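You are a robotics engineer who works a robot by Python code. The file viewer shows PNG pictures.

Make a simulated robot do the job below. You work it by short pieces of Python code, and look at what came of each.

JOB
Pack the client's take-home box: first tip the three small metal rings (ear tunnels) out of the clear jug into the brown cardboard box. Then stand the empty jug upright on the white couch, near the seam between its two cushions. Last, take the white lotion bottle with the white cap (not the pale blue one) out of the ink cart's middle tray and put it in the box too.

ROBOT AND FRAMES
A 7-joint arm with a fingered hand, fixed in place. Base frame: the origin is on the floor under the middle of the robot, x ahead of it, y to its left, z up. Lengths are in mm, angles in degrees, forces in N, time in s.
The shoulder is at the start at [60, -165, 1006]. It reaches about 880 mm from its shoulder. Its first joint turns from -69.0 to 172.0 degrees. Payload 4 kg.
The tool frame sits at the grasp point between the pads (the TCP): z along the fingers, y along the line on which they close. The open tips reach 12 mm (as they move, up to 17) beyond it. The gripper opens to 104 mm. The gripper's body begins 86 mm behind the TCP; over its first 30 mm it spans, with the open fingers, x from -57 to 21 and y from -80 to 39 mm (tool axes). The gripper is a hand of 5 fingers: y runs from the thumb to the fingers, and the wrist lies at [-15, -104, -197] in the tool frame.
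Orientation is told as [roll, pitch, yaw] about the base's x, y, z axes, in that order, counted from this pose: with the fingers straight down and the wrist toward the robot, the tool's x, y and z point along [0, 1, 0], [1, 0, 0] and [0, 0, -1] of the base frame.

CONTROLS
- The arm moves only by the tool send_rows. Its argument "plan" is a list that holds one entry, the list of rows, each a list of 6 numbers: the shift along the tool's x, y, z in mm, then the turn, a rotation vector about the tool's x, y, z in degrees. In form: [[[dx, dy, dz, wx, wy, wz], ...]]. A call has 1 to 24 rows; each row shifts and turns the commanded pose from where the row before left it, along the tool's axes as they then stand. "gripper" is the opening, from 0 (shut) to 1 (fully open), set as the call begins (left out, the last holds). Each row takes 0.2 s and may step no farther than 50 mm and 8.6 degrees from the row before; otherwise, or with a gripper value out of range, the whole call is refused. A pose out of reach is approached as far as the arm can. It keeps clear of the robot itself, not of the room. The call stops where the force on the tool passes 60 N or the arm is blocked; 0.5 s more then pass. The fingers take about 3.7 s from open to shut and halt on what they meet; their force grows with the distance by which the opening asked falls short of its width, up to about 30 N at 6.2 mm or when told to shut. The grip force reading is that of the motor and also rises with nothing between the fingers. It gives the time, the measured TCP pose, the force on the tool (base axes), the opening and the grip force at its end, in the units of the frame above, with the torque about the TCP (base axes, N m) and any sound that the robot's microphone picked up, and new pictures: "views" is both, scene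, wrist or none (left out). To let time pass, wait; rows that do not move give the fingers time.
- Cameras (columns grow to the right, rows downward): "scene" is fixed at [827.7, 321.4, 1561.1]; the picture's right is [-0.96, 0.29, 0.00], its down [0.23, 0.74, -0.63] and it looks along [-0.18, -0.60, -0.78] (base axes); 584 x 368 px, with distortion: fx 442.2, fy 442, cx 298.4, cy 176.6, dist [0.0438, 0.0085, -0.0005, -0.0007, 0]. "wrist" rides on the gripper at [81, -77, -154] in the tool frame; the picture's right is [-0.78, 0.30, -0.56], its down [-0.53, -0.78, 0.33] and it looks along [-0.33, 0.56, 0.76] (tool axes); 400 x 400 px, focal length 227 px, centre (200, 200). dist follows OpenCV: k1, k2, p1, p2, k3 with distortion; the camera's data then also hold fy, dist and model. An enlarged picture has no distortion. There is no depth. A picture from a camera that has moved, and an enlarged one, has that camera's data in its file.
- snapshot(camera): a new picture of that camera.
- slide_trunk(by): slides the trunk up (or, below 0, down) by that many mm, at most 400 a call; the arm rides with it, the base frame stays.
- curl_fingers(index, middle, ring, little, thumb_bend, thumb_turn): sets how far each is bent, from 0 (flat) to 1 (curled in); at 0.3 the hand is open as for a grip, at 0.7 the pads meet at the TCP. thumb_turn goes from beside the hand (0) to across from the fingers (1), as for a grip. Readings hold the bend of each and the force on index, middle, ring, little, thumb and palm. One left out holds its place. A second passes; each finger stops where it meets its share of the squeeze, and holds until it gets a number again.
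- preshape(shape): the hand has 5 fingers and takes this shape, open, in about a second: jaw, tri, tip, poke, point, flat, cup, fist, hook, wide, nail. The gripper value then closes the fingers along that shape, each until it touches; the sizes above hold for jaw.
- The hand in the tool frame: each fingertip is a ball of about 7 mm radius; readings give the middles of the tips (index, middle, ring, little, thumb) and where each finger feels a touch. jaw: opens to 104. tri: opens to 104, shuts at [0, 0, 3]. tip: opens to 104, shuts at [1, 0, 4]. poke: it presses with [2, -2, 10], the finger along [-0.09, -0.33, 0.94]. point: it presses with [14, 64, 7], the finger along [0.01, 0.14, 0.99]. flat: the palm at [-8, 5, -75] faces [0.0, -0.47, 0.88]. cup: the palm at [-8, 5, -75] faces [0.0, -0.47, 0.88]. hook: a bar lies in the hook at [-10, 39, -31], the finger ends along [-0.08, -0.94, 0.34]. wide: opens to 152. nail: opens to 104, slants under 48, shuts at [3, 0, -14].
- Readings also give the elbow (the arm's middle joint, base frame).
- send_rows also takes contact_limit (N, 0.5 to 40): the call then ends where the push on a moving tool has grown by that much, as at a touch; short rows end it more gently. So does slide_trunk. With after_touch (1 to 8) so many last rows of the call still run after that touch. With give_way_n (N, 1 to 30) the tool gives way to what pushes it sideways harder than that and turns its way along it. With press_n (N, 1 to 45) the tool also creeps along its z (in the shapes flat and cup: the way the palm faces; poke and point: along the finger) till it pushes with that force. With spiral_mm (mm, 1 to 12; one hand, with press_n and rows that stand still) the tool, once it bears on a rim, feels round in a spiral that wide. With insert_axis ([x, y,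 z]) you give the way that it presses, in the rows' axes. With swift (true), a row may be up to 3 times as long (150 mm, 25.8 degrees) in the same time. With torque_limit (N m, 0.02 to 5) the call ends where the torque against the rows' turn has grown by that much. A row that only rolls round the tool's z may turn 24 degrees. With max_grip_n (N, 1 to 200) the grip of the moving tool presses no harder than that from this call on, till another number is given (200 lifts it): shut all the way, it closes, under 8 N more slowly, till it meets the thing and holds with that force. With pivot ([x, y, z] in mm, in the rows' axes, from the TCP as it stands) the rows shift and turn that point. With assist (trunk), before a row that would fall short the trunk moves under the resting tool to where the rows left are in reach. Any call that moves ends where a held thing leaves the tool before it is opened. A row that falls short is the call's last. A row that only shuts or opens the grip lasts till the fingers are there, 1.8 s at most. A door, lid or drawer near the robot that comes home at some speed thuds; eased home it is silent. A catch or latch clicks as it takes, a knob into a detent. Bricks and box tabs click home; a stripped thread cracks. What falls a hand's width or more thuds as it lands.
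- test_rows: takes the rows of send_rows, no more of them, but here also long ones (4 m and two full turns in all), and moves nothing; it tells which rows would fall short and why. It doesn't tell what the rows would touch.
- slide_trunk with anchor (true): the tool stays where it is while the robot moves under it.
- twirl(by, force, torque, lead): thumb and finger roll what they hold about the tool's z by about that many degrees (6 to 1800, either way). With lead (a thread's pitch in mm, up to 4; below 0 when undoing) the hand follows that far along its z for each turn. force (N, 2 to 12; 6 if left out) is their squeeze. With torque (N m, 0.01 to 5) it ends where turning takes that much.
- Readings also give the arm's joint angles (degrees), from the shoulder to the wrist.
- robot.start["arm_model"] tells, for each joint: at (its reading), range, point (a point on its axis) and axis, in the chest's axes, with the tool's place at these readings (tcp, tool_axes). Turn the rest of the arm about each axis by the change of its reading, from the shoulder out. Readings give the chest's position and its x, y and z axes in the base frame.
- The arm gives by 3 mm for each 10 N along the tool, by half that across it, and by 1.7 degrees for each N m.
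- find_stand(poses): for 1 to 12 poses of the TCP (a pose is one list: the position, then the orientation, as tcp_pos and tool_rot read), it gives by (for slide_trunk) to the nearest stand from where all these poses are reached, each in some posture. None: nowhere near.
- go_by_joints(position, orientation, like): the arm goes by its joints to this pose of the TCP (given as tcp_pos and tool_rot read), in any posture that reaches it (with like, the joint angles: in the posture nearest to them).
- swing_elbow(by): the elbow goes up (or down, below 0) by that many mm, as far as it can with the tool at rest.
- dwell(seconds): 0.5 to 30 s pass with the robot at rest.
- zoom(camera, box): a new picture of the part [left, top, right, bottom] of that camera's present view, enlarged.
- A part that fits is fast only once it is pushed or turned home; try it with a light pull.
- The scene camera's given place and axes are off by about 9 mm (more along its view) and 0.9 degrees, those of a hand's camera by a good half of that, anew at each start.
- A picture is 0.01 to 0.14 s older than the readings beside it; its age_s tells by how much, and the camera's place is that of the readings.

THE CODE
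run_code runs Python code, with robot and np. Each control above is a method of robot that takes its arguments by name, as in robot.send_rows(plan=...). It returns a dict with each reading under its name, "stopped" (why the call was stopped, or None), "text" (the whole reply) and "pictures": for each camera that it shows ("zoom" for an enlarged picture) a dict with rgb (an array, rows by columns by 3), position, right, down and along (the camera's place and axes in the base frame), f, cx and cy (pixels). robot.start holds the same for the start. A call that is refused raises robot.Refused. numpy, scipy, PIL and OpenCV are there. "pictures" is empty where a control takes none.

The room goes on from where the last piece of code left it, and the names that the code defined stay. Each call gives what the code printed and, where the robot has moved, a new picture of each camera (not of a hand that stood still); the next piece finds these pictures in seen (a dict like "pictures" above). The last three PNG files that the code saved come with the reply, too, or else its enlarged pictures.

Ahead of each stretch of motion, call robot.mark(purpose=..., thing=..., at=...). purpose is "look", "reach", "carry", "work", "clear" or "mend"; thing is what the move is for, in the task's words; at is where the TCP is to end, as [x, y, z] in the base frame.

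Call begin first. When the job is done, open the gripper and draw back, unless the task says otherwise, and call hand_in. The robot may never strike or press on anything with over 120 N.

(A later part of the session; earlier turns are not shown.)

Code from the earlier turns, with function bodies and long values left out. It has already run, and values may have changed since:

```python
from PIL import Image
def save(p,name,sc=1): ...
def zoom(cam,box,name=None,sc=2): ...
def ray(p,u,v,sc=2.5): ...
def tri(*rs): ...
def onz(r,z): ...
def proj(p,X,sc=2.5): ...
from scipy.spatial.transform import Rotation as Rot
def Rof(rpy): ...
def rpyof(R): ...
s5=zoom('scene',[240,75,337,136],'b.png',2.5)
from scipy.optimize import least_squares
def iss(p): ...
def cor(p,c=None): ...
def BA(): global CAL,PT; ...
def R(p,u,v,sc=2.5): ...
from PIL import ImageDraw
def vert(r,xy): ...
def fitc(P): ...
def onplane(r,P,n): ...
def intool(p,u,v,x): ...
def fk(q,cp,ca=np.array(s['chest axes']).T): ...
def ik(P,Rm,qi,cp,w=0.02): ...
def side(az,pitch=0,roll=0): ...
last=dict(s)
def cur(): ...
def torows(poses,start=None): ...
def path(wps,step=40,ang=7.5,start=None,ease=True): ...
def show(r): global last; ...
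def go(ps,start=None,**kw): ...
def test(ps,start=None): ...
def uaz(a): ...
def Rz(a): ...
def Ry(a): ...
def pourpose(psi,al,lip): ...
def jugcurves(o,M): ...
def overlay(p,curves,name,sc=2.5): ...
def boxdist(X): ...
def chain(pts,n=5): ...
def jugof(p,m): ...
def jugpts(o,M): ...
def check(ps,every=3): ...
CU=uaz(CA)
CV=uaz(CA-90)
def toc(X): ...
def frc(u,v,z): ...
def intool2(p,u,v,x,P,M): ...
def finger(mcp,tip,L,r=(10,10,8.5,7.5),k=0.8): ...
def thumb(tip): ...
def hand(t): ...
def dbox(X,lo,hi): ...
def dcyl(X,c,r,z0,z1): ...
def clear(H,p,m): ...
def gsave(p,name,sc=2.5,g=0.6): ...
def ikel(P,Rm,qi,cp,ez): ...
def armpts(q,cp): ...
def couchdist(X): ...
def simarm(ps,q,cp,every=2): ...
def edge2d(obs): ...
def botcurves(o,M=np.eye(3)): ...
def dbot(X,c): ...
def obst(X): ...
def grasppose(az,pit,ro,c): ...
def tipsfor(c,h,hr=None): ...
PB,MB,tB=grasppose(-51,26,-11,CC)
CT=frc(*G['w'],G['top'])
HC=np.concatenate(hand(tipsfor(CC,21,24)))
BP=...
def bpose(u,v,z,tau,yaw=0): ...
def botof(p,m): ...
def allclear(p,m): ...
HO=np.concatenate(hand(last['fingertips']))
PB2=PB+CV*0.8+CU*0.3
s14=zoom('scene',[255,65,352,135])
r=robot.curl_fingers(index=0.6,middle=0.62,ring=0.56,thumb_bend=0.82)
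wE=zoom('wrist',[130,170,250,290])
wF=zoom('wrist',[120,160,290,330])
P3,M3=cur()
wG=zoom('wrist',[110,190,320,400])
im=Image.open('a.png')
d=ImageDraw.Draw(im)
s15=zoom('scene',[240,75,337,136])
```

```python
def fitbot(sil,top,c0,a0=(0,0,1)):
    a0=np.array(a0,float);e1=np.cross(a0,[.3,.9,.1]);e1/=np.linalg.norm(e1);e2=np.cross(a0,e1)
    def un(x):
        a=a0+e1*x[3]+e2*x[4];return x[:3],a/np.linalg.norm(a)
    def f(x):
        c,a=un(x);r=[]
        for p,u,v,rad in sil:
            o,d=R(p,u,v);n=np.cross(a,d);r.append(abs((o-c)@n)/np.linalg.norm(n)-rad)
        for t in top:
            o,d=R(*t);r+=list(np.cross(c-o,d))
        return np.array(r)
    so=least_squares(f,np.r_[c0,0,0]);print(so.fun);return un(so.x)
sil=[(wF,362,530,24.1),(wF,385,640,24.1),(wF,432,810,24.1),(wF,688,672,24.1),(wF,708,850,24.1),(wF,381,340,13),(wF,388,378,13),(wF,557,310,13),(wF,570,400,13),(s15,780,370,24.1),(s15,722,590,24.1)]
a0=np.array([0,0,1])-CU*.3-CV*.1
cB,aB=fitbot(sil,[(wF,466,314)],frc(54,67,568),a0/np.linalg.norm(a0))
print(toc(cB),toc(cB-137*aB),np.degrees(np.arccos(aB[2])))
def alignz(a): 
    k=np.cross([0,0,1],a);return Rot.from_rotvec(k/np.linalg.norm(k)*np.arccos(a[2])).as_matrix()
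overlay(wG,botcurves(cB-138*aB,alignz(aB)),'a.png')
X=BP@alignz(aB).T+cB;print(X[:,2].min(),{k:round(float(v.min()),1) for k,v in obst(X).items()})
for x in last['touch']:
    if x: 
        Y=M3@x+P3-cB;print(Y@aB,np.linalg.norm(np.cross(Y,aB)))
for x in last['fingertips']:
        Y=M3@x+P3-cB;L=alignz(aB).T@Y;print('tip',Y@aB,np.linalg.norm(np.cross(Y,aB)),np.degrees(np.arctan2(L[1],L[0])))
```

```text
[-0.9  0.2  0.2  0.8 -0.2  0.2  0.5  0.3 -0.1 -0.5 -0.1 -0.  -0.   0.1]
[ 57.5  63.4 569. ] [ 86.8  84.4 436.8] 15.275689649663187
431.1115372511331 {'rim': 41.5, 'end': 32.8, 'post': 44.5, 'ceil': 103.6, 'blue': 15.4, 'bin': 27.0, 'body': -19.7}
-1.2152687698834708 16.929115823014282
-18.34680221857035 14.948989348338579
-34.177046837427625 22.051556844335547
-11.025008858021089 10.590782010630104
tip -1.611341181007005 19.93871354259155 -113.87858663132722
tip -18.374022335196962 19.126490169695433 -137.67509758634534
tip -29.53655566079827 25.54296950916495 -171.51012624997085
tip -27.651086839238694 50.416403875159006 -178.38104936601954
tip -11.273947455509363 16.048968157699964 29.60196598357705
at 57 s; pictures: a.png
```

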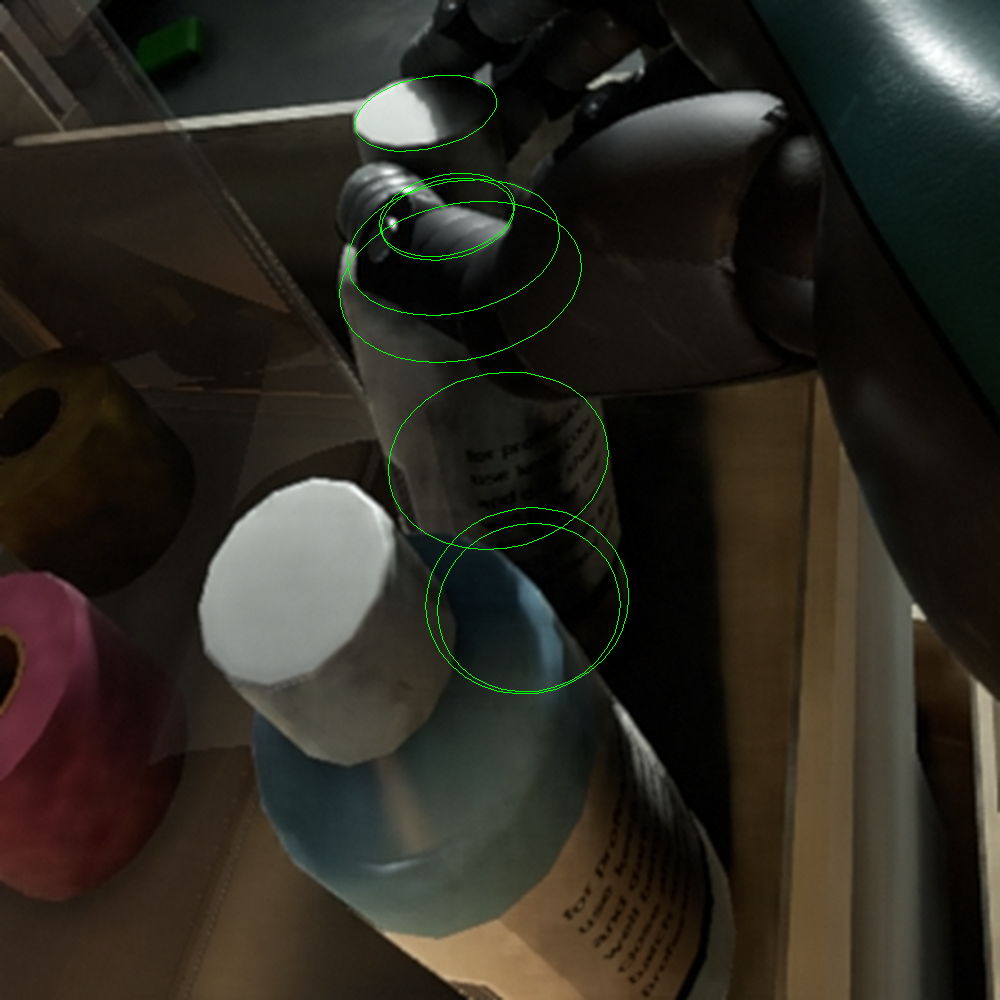

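```python
def setgrip(c,a):
    global PB,MB,CT,BPr,HC,AB
    PB,MB=cur();CT=c.copy();AB=a.copy();BPr=BP@alignz(a).T;HC=np.concatenate(hand(last['fingertips']))
setgrip(cB,aB)
def bpose(u,v,z,tau,sig=0,yaw=0):
    Q=Rz(yaw)@Rot.from_rotvec(-CU*np.radians(tau)-CV*np.radians(sig)).as_matrix();return frc(u,v,z)+Q@(PB-CT),Q@MB
def allclear(p,m):
    c,Q=botof(p,m);X=BPr@Q.T+c;d={'b_'+k:round(float(v.min()),1) for k,v in obst(X).items() if k!='body'};d.update({k:v for k,v in clear(HC,p,m).items() if k!='body'});return d
def rep(ps):
    for p,m in ps:
        c,Q=botof(p,m);d=allclear(p,m);print(toc(c),toc(c-137*Q@AB),sorted(d.items(),key=lambda x:x[1])[:3])
wps=[bpose(57.5,57,586,0,1),bpose(59,36,608,9,4),bpose(61,12,630,19,5),bpose(63,-8,648,23,5),bpose(66,-30,664,22,5),bpose(72,-60,685,18,5),bpose(85,-100,700,10,5)]
ps=path(wps,step=12,ang=3.5);rep(ps);test(ps);simarm(ps,np.array(last['joint angles']),np.array(last['chest position']))
```

```text
[ 57.4  61.  576.9] [ 85.8  82.  444.5] [('rim', 13.5), ('post', 14.5), ('b_blue', 15.1)]
[ 57.5  57.5 585.1] [ 84.6  78.5 452.5] [('b_blue', 14.6), ('post', 14.6), ('ceil', 18.6)]
[ 57.8  51.8 592.8] [ 82.8  78.7 460.8] [('post', 15.7), ('b_blue', 16.1), ('rim', 24.9)]
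[ 58.3  44.4 600.2] [ 81.   78.4 469.5] [('b_blue', 17.5), ('post', 17.5), ('rim', 29.2)]
[ 59.  36. 608.] [ 79.2  77.6 479. ] [('b_blue', 18.8), ('post', 19.4), ('b_rim', 31.7)]
[ 59.6  27.3 616.2] [ 79.1  77.2 490.1] [('b_blue', 18.8), ('post', 21.2), ('b_rim', 31.0)]
[ 60.4  18.  624.7] [ 79.1  76.2 502.1] [('b_blue', 18.4), ('post', 23.7), ('b_rim', 31.1)]
[ 61.4   8.1 633.7] [ 79.6  73.1 514.5] [('b_blue', 17.2), ('post', 28.6), ('ceil', 29.0)]
[ 62.4  -2.3 643.3] [ 80.7  66.9 526.6] [('b_blue', 15.1), ('ceil', 22.7), ('b_ceil', 25.9)]
[ 63.6 -13.3 652.2] [ 82.   57.7 536.5] [('b_blue', 15.7), ('b_ceil', 17.3), ('ceil', 17.5)]
[ 65.2 -24.6 660.2] [ 83.5  45.3 543.9] [('ceil', 16.7), ('b_ceil', 17.0), ('b_blue', 19.4)]
[ 66.9 -35.6 668.2] [ 85.2  32.3 550.6] [('b_rim', 17.2), ('ceil', 22.2), ('b_ceil', 22.6)]
[ 68.9 -46.1 676.3] [ 87.1  18.9 557. ] [('b_ceil', 20.6), ('b_rim', 21.3), ('ceil', 30.2)]
[ 71.1 -56.4 683.1] [ 89.3   5.7 562.4] [('b_ceil', 23.7), ('b_rim', 28.3), ('b_blue', 39.4)]
[ 73.8 -66.5 688.2] [ 91.9  -8.1 565.6] [('b_ceil', 31.4), ('b_rim', 36.0), ('b_blue', 48.2)]
[ 76.6 -76.  692.4] [ 94.7 -21.8 567.9] [('b_ceil', 39.8), ('b_rim', 43.6), ('b_blue', 58.3)]
[ 79.5 -84.9 695.8] [ 97.5 -34.6 569.6] [('b_ceil', 48.2), ('b_rim', 50.3), ('b_blue', 67.6)]
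[ 82.4 -93.  698.3] [100.3 -46.1 570.8] [('b_rim', 56.1), ('b_ceil', 56.3), ('b_blue', 76.4)]
[  85. -100.  700.] [102.9 -56.1 571.5] [('b_rim', 61.3), ('b_ceil', 63.6), ('b_blue', 84.4)]
19 every row is in reach
fingertips at the last pose, as now bent (base frame): [[398.0, -770.0, 698.0], [397.0, -767.0, 680.0], [391.0, -759.0, 665.0], [367.0, -758.0, 657.0], [421.0, -743.0, 692.0]]
0 [ 520.2 -869.5  562.4] [ 93.6  41.9 140.2  26.9 -54.6  29.1 -11.9] err 0.0 elb [ 306.5 -399.8  703.8] wr [ 477.2 -656.9  617. ] box 69 couch 169
2 [ 513.8 -863.9  578.1] [ 96.2  37.4 130.9  36.1 -57.8  25.2  -0.4] err 0.0 elb [ 322.5 -381.5  719.1] wr [ 470.  -648.9  621.7] box 74 couch 152
4 [ 503.6 -854.   593.2] [ 92.2  30.4 117.1  45.8 -60.2  20.4  20.9] err 0.0 elb [ 346.  -350.5  705.7] wr [ 457.7 -635.9  611.7] box 63 couch 112
6 [ 492.4 -842.4  610.4] [ 85.5  24.8 105.4  53.3 -59.7  16.8  40.2] err 0.0 elb [ 361.  -323.   675.1] wr [ 445.2 -623.8  603.3] box 37 couch 72
8 [ 479.4 -828.3  629.7] [ 80.3  20.3  96.8  60.7 -58.2  13.1  52.7] err 0.0 elb [ 368.7 -299.8  648.6] wr [ 432.5 -610.9  605.3] box 16 couch 44
10 [ 464.6 -811.5  646.6] [ 76.7  16.1  89.8  69.5 -57.2   5.8  58.7] err 0.0 elb [ 374.1 -276.8  630.3] wr [ 417.8 -594.3  621.3] box 5 couch 23
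12 [ 450.5 -794.1  662.3] [ 73.9  12.9  83.4  77.6 -55.6  -3.5  59.8] err 0.0 elb [ 376.5 -258.1  615.3] wr [ 403.5 -576.1  644.6] box 0 couch 8
14 [ 438.  -776.4  673.9] [ 72.1  10.3  78.8  84.5 -53.7 -11.8  57.6] err 0.0 elb [ 377.8 -243.4  605.8] wr [ 390.9 -557.9  666.1] box 1 couch -3
16 [ 427.3 -759.3  681.1] [ 71.8   8.1  76.1  90.1 -53.3 -18.4  54.2] err 0.0 elb [ 380.3 -230.3  604.3] wr [ 380.7 -540.6  685. ] box 9 couch -14
18 [ 419.1 -744.7  685. ] [ 72.    6.3  74.6  94.3 -53.7 -22.9  51.4] err 0.0 elb [ 382.7 -219.5  605.3] wr [ 373.3 -526.2  698.1] box 16 couch -23
at 57 s; pictures: scene, wrist
```

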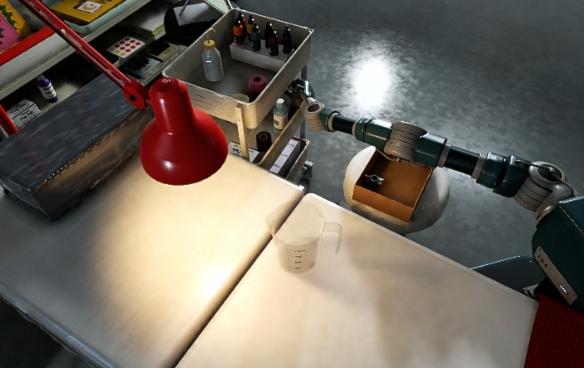

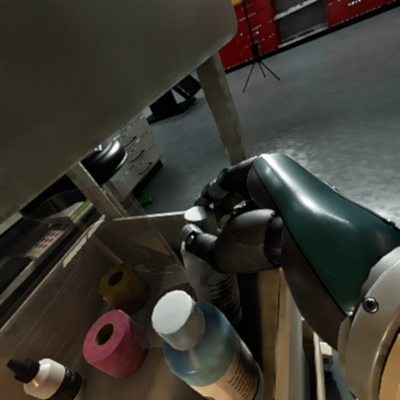

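```python
rep([bpose(57.5,63.4,z,0) for z in (580,595,610,615)])
robot.mark(purpose='carry',thing='white lotion bottle',at=[300.,-400.,530.])
r=robot.slide_trunk(by=40,contact_limit=7);show(r)
wG=zoom('wrist',[110,190,320,400]);c,Q=botof(*cur());overlay(wG,botcurves(c-138*Q@AB,alignz(Q@AB)),'a.png')
s15=zoom('scene',[240,65,337,130]);overlay(s15,botcurves(c-138*Q@AB,alignz(Q@AB)),'b.png')
wps=[bpose(59,36,617,9,4),bpose(61,12,632,19,5),bpose(63,-8,648,23,5),bpose(66,-30,664,22,5),bpose(72,-60,685,18,5),bpose(85,-100,700,10,5)]
ps=path(wps,step=12,ang=3.5);rep(ps);simarm(ps,np.array(last['joint angles']),np.array(last['chest position']))
```

```text
[ 57.5  63.4 580. ] [ 86.8  84.4 447.8] [('ceil', 12.7), ('post', 14.6), ('b_blue', 15.5)]
[ 57.5  63.4 595. ] [ 86.8  84.4 462.8] [('ceil', 12.7), ('post', 14.6), ('b_blue', 15.4)]
[ 57.5  63.4 610. ] [ 86.8  84.4 477.8] [('ceil', 12.7), ('post', 14.6), ('b_blue', 15.5)]
[ 57.5  63.4 615. ] [ 86.8  84.4 482.8] [('ceil', 12.7), ('post', 14.6), ('b_blue', 15.4)]
stopped : None
time_s : 59.7
tcp_pos : [521.8, -868.6, 594.9]
tool_rot : [63.5, -9.9, -136.2]
ft_force : [-0.1, -0.2, -2.3]
moment : [0.07, 0.0, 0.01]
gripper_width : 21.0
finger_force : 22.5
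shape : fingers
bend : [0.47, 0.51, 0.55, 0.46, 0.76, 0.99]
finger forces : [12.4, 8.0, 2.4, 0.0, 22.3, 0.0]
fingertips : [[6.2, 35.5, 4.5], [-11.2, 29.3, 6.8], [-28.2, 26.0, 1.2], [-43.1, 41.2, -12.5], [8.5, 0.3, 0.2]]
touch : [[7.1, 32.2, 1.9], [-9.0, 25.3, 6.9], [-30.6, 23.6, 5.5], None, [5.9, 3.6, -0.5]]
joint angles : [94.5, 40.2, 137.3, 29.9, -53.7, 27.9, -9.7]
elbow : [309.1, -392.5, 746.5]
trunk travel left (down, up) : [-239.0, 671.0]
chest position : [2.6, -3.9, 742.8]
None (400, 400, 3) 432.3 171.4 19.0
None (372, 584, 3) 2542.8 348.5 639.7
[ 58.8  55.7 610.3] [ 86.1  81.3 478.5] [('b_blue', 14.4), ('post', 16.0), ('ceil', 23.2)]
[ 58.7  48.8 612.2] [ 83.5  80.  481.1] [('b_blue', 15.9), ('post', 17.1), ('ceil', 26.6)]
[ 58.8  41.3 614.9] [ 80.9  78.5 484.9] [('b_blue', 17.6), ('post', 18.3), ('ceil', 30.0)]
[ 59.1  33.2 618.2] [ 79.1  77.3 490. ] [('b_blue', 18.9), ('post', 19.8), ('ceil', 32.2)]
[ 59.7  25.1 622.8] [ 78.9  76.8 497.4] [('b_blue', 18.8), ('post', 21.5), ('ceil', 31.9)]
[ 60.6  16.4 628.9] [ 79.1  76.  506.9] [('b_blue', 18.3), ('post', 24.3), ('ceil', 30.4)]
[ 61.5   6.7 636.1] [ 79.7  72.3 517.2] [('b_blue', 16.9), ('ceil', 27.0), ('post', 29.4)]
[ 62.6  -4.1 645. ] [ 80.9  65.9 528.6] [('b_blue', 14.9), ('ceil', 21.6), ('b_ceil', 24.1)]
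[ 63.9 -14.9 653.3] [ 82.2  55.9 537.5] [('b_blue', 16.2), ('b_ceil', 16.6), ('ceil', 16.9)]
[ 65.4 -25.9 661.1] [ 83.7  43.9 544.7] [('ceil', 17.1), ('b_ceil', 17.7), ('b_blue', 20.0)]
[ 67.1 -36.6 669. ] [ 85.4  31.  551.3] [('b_rim', 17.3), ('b_ceil', 22.2), ('ceil', 22.8)]
[ 69.1 -47.  676.9] [ 87.3  17.8 557.5] [('b_ceil', 20.7), ('b_rim', 21.8), ('ceil', 31.0)]
[ 71.3 -57.2 683.5] [ 89.5   4.8 562.7] [('b_ceil', 24.2), ('b_rim', 28.9), ('b_blue', 39.9)]
[ 73.9 -67.  688.5] [ 92.   -9.  565.7] [('b_ceil', 31.9), ('b_rim', 36.5), ('b_blue', 48.8)]
[ 76.8 -76.5 692.6] [ 94.8 -22.5 568. ] [('b_ceil', 40.2), ('b_rim', 43.9), ('b_blue', 58.8)]
[ 79.6 -85.2 695.9] [ 97.6 -35.1 569.7] [('b_ceil', 48.5), ('b_rim', 50.5), ('b_blue', 68.0)]
[ 82.4 -93.2 698.3] [100.4 -46.4 570.8] [('b_rim', 56.3), ('b_ceil', 56.4), ('b_blue', 76.6)]
[  85. -100.  700.] [102.9 -56.1 571.5] [('b_rim', 61.3), ('b_ceil', 63.6), ('b_blue', 84.4)]
0 [ 517.4 -865.4  595.9] [ 92.9  38.6 133.4  32.4 -54.9  26.2  -2.5] err 0.0 elb [ 318.9 -388.2  741.7] wr [ 473.3 -651.3  643.2] box 95 couch 169
2 [ 507.2 -857.2  600.1] [ 89.5  32.6 121.3  41.3 -57.5  22.1  16.5] err 0.0 elb [ 339.2 -362.   729.7] wr [ 461.7 -639.8  626.7] box 79 couch 135
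4 [ 496.7 -847.1  608.3] [ 83.5  27.2 110.6  48.3 -57.8  19.5  34.6] err 0.0 elb [ 353.2 -336.6  702.4] wr [ 449.8 -628.4  611.4] box 56 couch 97
6 [ 485.2 -834.7  622.2] [ 77.9  22.7 102.3  54.8 -56.7  17.7  49. ] err 0.0 elb [ 360.4 -314.   674.4] wr [ 438.2 -616.8  603.5] box 33 couch 67
8 [ 471.1 -818.9  639.8] [ 74.5  18.2  95.4  63.5 -56.1  12.7  57.8] err 0.0 elb [ 366.8 -289.4  656. ] wr [ 424.3 -601.9  613. ] box 24 couch 41
10 [ 456.7 -801.9  655.3] [ 71.7  14.   89.1  72.5 -55.8   4.3  61.7] err 0.0 elb [ 370.8 -266.2  641. ] wr [ 409.7 -584.3  633.4] box 16 couch 19
12 [ 443.6 -784.7  669.4] [ 68.9  10.9  83.2  80.4 -54.1  -4.9  61.9] err 0.0 elb [ 370.9 -248.3  626.2] wr [ 396.5 -566.5  656.2] box 11 couch 5
14 [ 432.1 -767.3  678.1] [ 67.4   8.4  79.2  87.1 -52.7 -13.1  59.3] err 0.0 elb [ 371.2 -233.8  617.8] wr [ 385.2 -548.6  676.7] box 11 couch -5
16 [ 422.8 -751.4  683.5] [ 66.8   6.4  76.9  92.2 -52.1 -19.   56.3] err 0.0 elb [ 372.5 -221.7  614.9] wr [ 376.6 -532.7  692.5] box 17 couch -14
17 [ 419.1 -744.7  685. ] [ 66.8   5.5  76.1  94.1 -52.1 -21.1  55. ] err 0.0 elb [ 373.2 -216.7  614.4] wr [ 373.3 -526.2  698.1] box 19 couch -18
at 60 s; pictures: scene, wrist, a.png, b.png
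```

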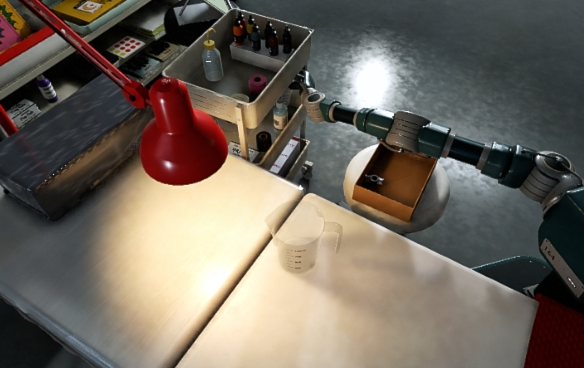

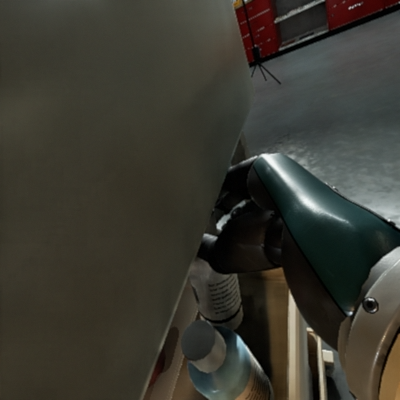

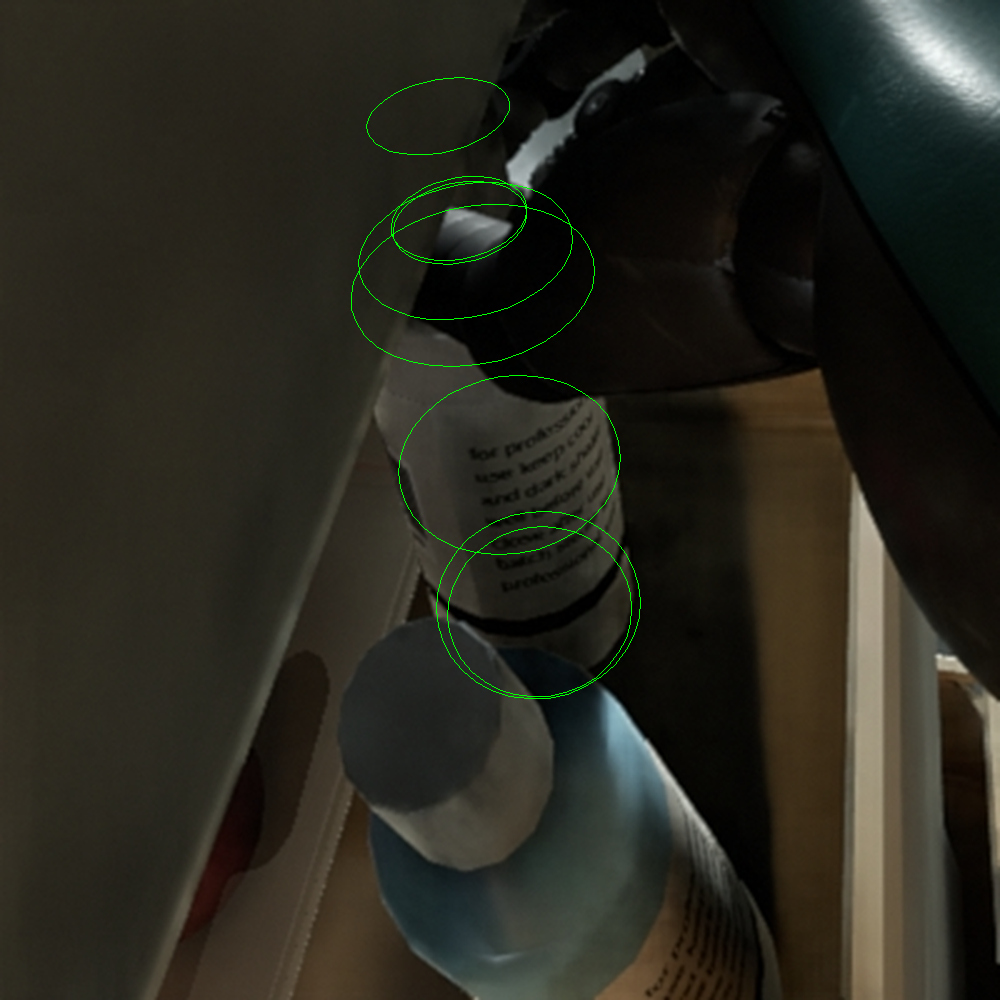

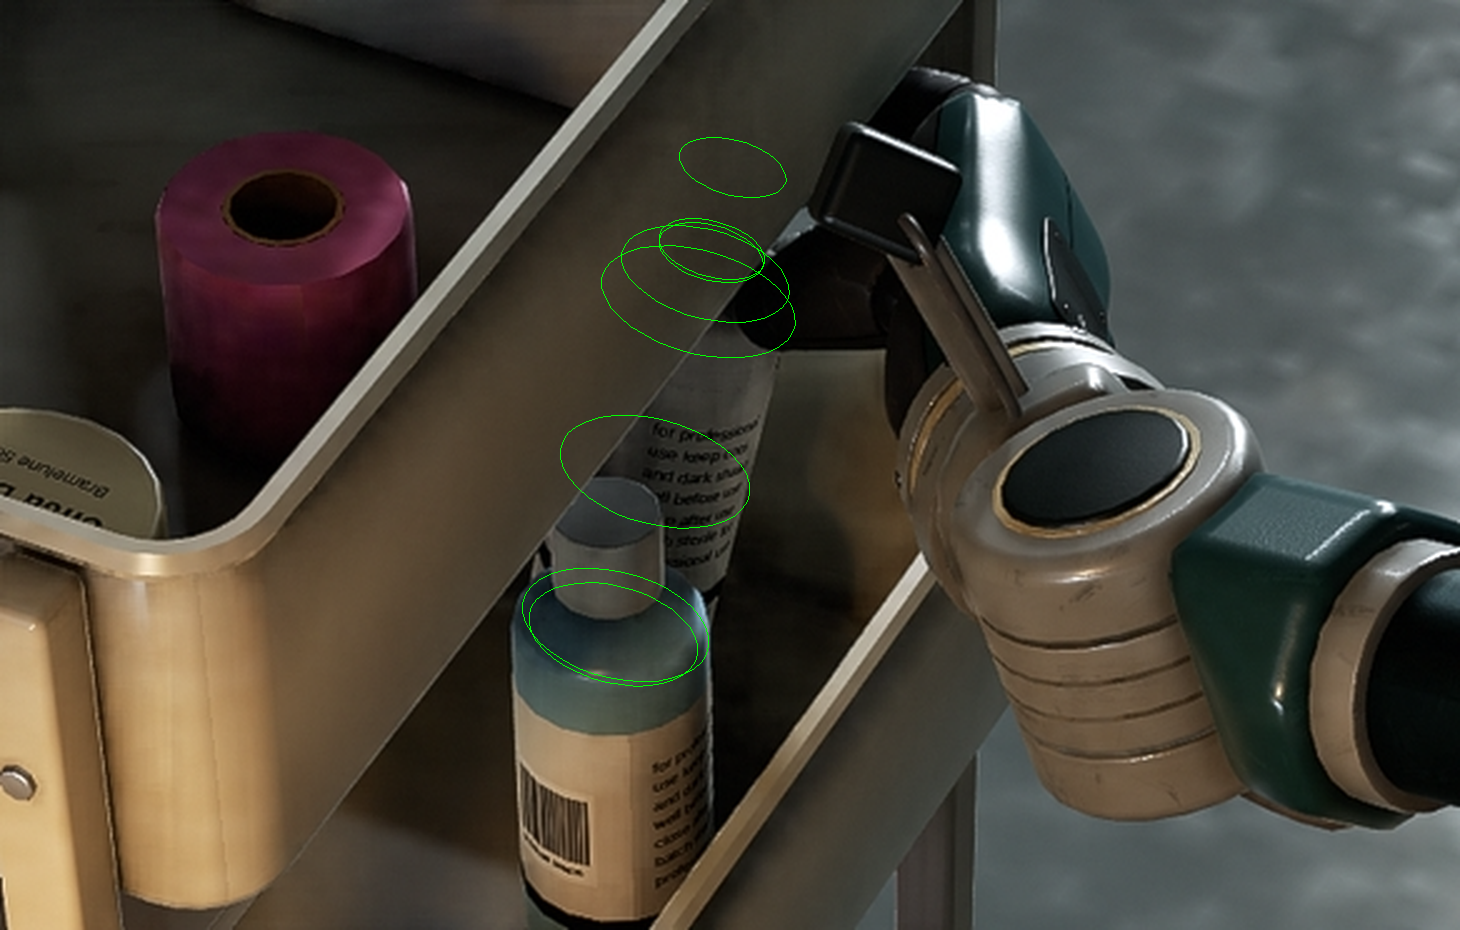

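```python
ps=path([bpose(59,36,617,9,4),bpose(60.5,11,632,19.5,5)],step=12,ang=3.5)
r=go(ps);rep([cur()])
assert r['stopped'] is None and r['finger forces'][4]>12
r=robot.slide_trunk(by=120,anchor=True);show(r);rep([cur()])
wG=zoom('wrist',[110,190,320,400]);c,Q=botof(*cur());overlay(wG,botcurves(c-138*Q@AB,alignz(Q@AB)),'a.png')
s15=zoom('scene',[240,65,337,130]);overlay(s15,botcurves(c-138*Q@AB,alignz(Q@AB)),'b.png')
wps=[bpose(62,-8,648,23,5),bpose(65,-30,664,22,5),bpose(72,-60,685,18,5),bpose(85,-100,700,10,5)]
ps=path(wps,step=12,ang=3.5);simarm(ps,np.array(last['joint angles']),np.array(last['chest position']))
```

```text
stopped : None
time_s : 62.0
tcp_pos : [487.5, -838.0, 618.1]
tool_rot : [83.9, -12.3, -140.1]
ft_force : [0.0, 0.0, -1.2]
moment : [0.03, 0.07, 0.01]
gripper_width : 21.1
finger_force : 22.9
shape : fingers
bend : [0.47, 0.51, 0.55, 0.46, 0.76, 0.99]
finger forces : [12.7, 8.1, 3.0, 0.0, 22.7, 0.0]
fingertips : [[6.2, 35.5, 4.5], [-11.2, 29.3, 6.8], [-28.2, 26.0, 1.2], [-43.1, 41.2, -12.5], [8.5, 0.3, 0.2]]
touch : [[6.5, 31.7, 1.5], [-9.8, 25.7, 6.5], [-30.3, 23.7, 6.0], None, [5.9, 3.2, 0.2]]
joint angles : [77.3, 22.8, 101.0, 54.2, -52.4, 16.8, 45.8]
elbow : [354.4, -314.6, 670.9]
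joints allow a turn about the tool's z of : [80.0, -310.0]
trunk travel left (down, up) : [-239.0, 671.0]
chest position : [1.2, -3.6, 744.3]
[ 60.4  10.8 632. ] [ 79.4  75.3 512.6] [('b_blue', 17.8), ('post', 26.4), ('ceil', 30.0)]
stopped : None
time_s : 64.4
tcp_pos : [487.3, -839.7, 618.2]
tool_rot : [83.9, -12.7, -140.2]
ft_force : [0.2, 0.1, -1.0]
moment : [0.06, 0.01, -0.01]
gripper_width : 21.1
finger_force : 23.1
shape : fingers
bend : [0.47, 0.51, 0.55, 0.46, 0.76, 0.99]
finger forces : [12.7, 8.1, 3.1, 0.0, 22.7, 0.0]
fingertips : [[6.2, 35.5, 4.5], [-11.2, 29.3, 6.8], [-28.2, 26.0, 1.2], [-43.1, 41.2, -12.5], [8.5, 0.3, 0.2]]
touch : [[7.1, 31.5, 1.4], [-9.3, 26.8, 6.7], [-29.8, 24.1, 5.7], None, [6.1, 4.9, -0.1]]
joint angles : [64.2, 30.8, 113.9, 32.0, -48.7, 32.8, 42.5]
elbow : [310.8, -356.3, 735.6]
trunk travel left (down, up) : [-359.0, 551.0]
chest position : [2.0, -3.3, 866.0]
[ 59.1  11.7 632.2] [ 77.2  76.1 512.6] [('b_blue', 20.2), ('post', 24.8), ('ceil', 29.4)]
None (400, 400, 3) 432.3 171.4 19.0
None (372, 584, 3) 2542.8 348.5 639.7
0 [ 483.6 -835.2  623.5] [ 63.7  30.4 113.3  32.7 -48.7  32.8  44.2] err 0.0 elb [ 312.5 -352.   733.2] wr [ 436.5 -617.5  603.1] box 55 couch 147
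2 [ 473.1 -822.6  636.8] [ 63.9  24.9 108.   43.6 -50.   29.1  53. ] err 0.0 elb [ 328.5 -324.4  728.3] wr [ 426.4 -605.6  609.5] box 55 couch 119
4 [ 459.4 -806.7  651.5] [ 64.   18.7 102.7  56.3 -51.7  21.8  59.3] err 0.0 elb [ 343.4 -291.3  723.6] wr [ 412.5 -589.3  627.6] box 57 couch 89
6 [ 446.1 -788.4  667. ] [ 63.3  13.   97.3  67.9 -53.4  12.8  63.4] err 0.0 elb [ 352.2 -259.8  716.8] wr [ 398.9 -570.3  652.1] box 63 couch 63
8 [ 433.4 -769.1  677.2] [ 61.3   8.3  92.   77.5 -54.    3.4  65.3] err 0.0 elb [ 353.5 -233.   704.9] wr [ 386.5 -550.5  674.5] box 72 couch 41
10 [ 423.  -751.6  683.4] [ 59.    5.   87.7  84.5 -53.3  -4.6  64.9] err 0.0 elb [ 350.6 -213.5  692.9] wr [ 376.8 -533.   692.2] box 71 couch 24
11 [ 419.1 -744.7  685. ] [ 58.1   3.8  86.3  87.  -52.8  -7.5  64.4] err 0.0 elb [ 349.1 -206.7  688.7] wr [ 373.3 -526.2  698.1] box 70 couch 19
at 64 s; pictures: scene, wrist, a.png, b.png
```

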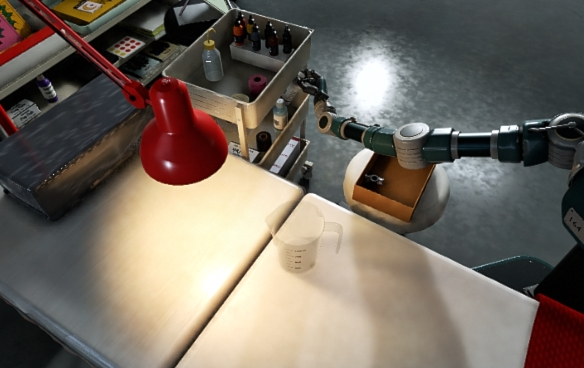

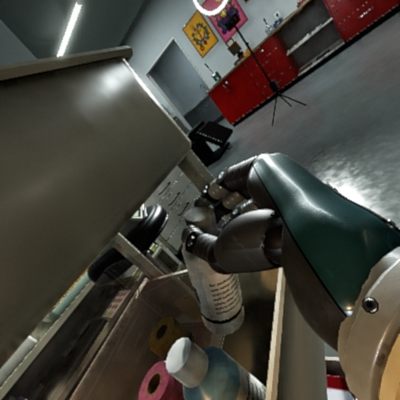

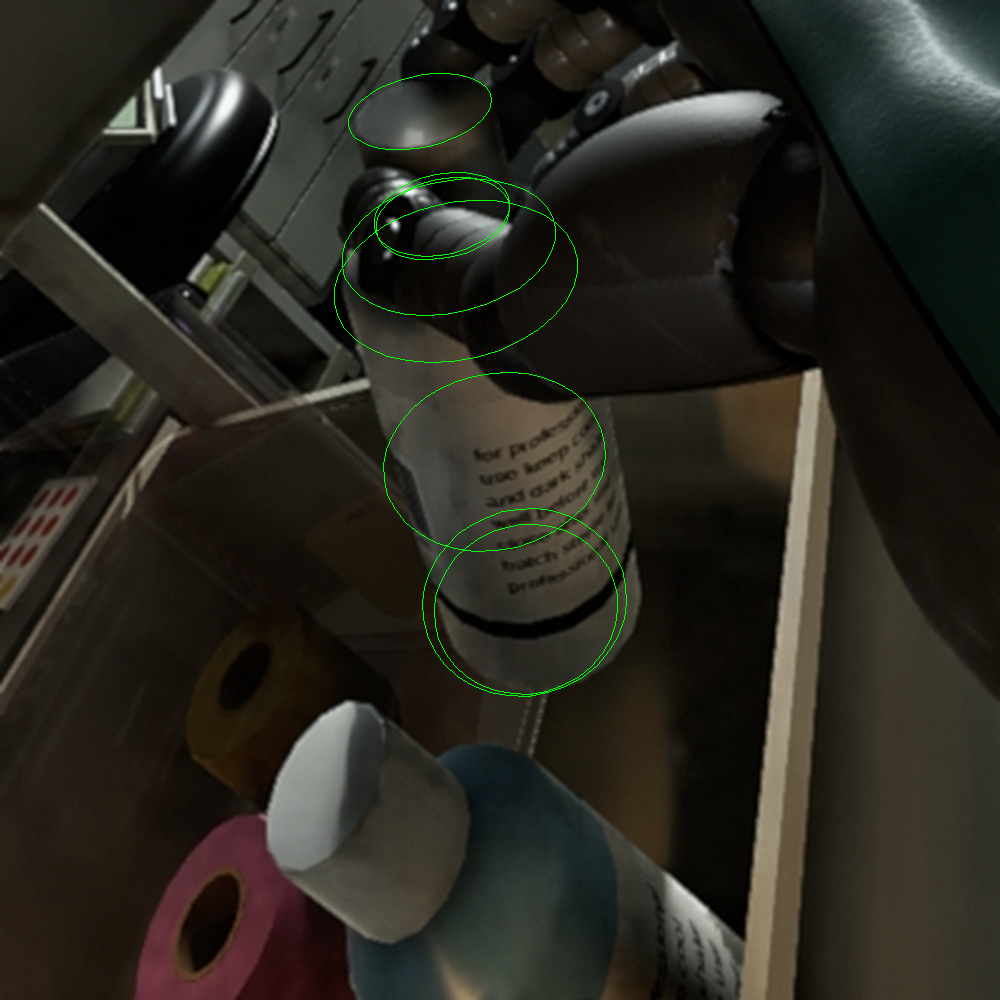

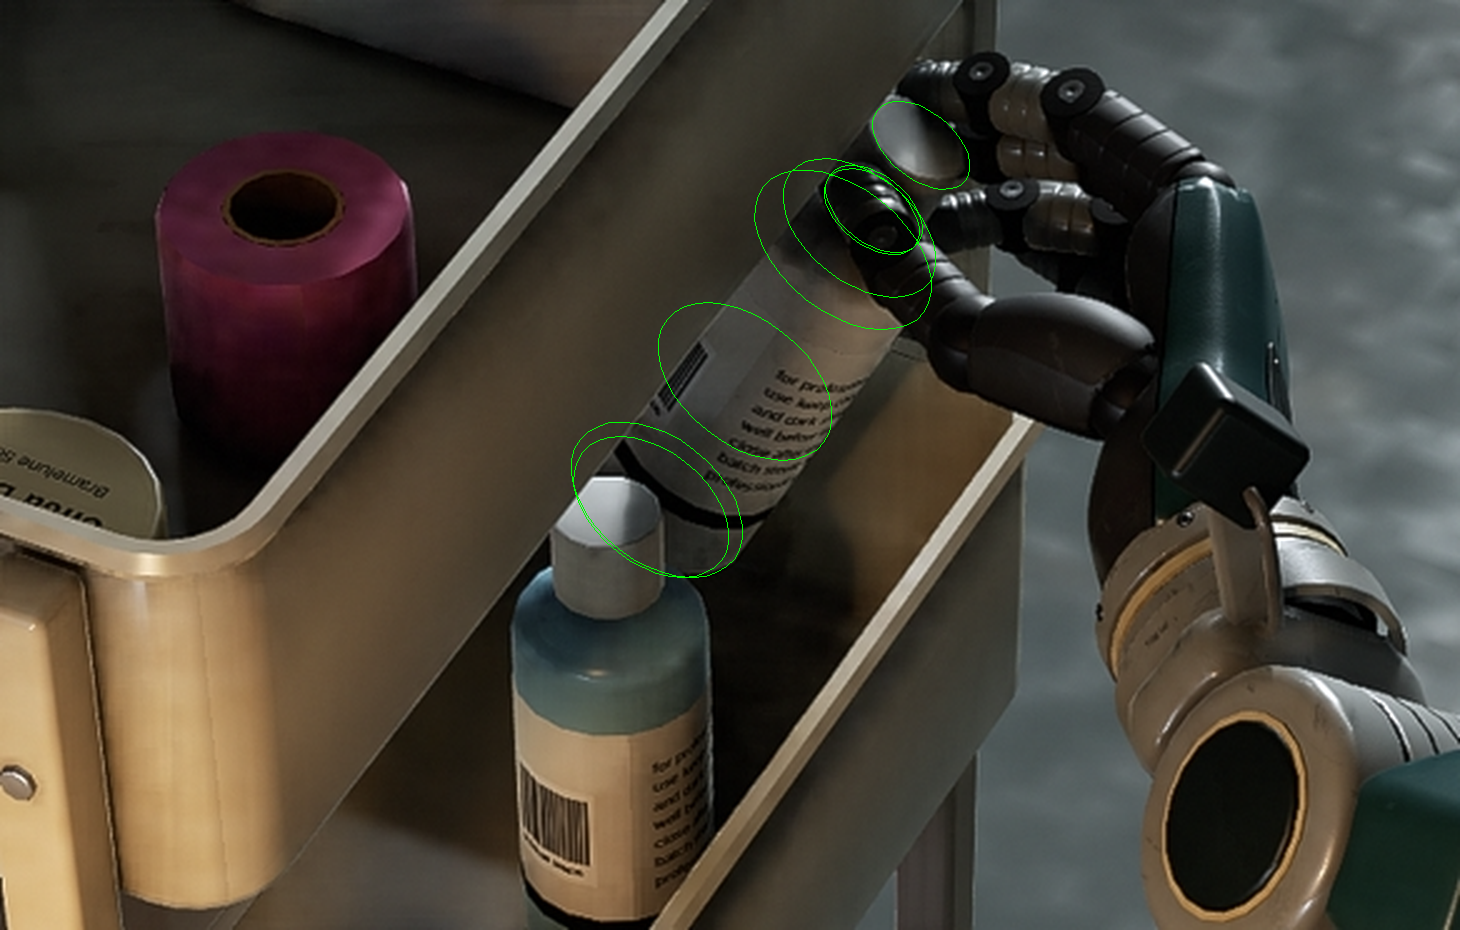

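```python
wps=[bpose(62,-8,648,23.5,5),bpose(65,-30,665,23,5),bpose(68,-60,686,17,5),bpose(70,-92,700,7,5)]
ps=path(wps,step=13,ang=3.5);rep(ps[-6:]);qe=simarm(ps,np.array(last['joint angles']),np.array(last['chest position']),20)
A=armpts(qe,np.array(last['chest position']));assert (couchdist(A[:,:3])-A[:,3]).min()>18
r=go(ps,views='both');rep([cur()])
wH=zoom('wrist',[140,190,300,350]);gsave(wH,'a.png')
s16=zoom('scene',[275,60,372,130]);gsave(s16,'b.png')
```

```text
[ 66.  -38.4 671.5] [ 84.3  29.6 553.9] [('b_rim', 19.2), ('b_ceil', 20.1), ('ceil', 23.5)]
[ 67.2 -50.5 680.3] [ 85.4  12.5 560. ] [('b_ceil', 20.7), ('b_rim', 24.5), ('ceil', 34.3)]
[ 68.2 -62.6 687.4] [ 86.3  -5.2 564.3] [('b_ceil', 28.6), ('b_rim', 34.1), ('ceil', 46.6)]
[ 69.  -73.8 693. ] [ 87.  -24.3 566.6] [('b_ceil', 39.2), ('b_rim', 43.5), ('ceil', 58.2)]
[ 69.6 -83.9 697.2] [ 87.5 -41.2 568.3] [('b_ceil', 49.7), ('b_rim', 51.1), ('ceil', 68.6)]
[ 70. -92. 700.] [ 87.8 -54.9 569.3] [('b_rim', 57.9), ('b_ceil', 58.6), ('ceil', 77.0)]
0 [ 483.  -834.4  624.3] [ 63.7  30.2 113.   33.2 -48.8  32.8  44.9] err 0.0 elb [ 313.1 -350.7  732.6] wr [ 435.9 -616.9  602.7] box 55 couch 146
9 [ 414.6 -760.8  684.8] [ 58.9   6.7  86.   85.  -53.  -10.2  61.8] err 0.0 elb [ 349.2 -223.1  693.6] wr [ 370.  -542.8  707.2] box 71 couch 30
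stopped : None
time_s : 66.9
tcp_pos : [414.8, -759.8, 685.2]
tool_rot : [71.6, -14.0, -137.6]
ft_force : [0.1, -0.3, -2.1]
moment : [0.03, 0.0, 0.01]
gripper_width : 20.8
finger_force : 22.9
shape : fingers
bend : [0.47, 0.51, 0.55, 0.46, 0.76, 0.99]
finger forces : [12.5, 8.1, 2.5, 0.1, 22.6, 0.0]
fingertips : [[6.2, 35.5, 4.5], [-11.2, 29.3, 6.8], [-28.2, 26.0, 1.2], [-43.1, 41.2, -12.5], [8.5, 0.3, 0.2]]
touch : [[6.8, 31.6, 0.9], [-10.3, 26.1, 6.8], [-30.9, 22.6, 5.8], None, [5.8, 3.8, 0.1]]
joint angles : [56.5, 6.1, 83.3, 86.6, -54.3, -12.5, 66.2]
elbow : [342.9, -219.5, 681.3]
joints allow a turn about the tool's z of : [310.0, -340.0]
trunk travel left (down, up) : [-359.0, 551.0]
chest position : [1.9, -3.2, 864.6]
[ 70.8 -92.5 700.4] [ 89.2 -54.4 570.1] [('b_rim', 58.3), ('b_ceil', 58.6), ('ceil', 77.6)]
None (400, 400, 3) 567.4 150.0 25.0
None (372, 584, 3) 2361.6 157.9 620.6
at 67 s; pictures: scene, wrist, a.png, b.png
```

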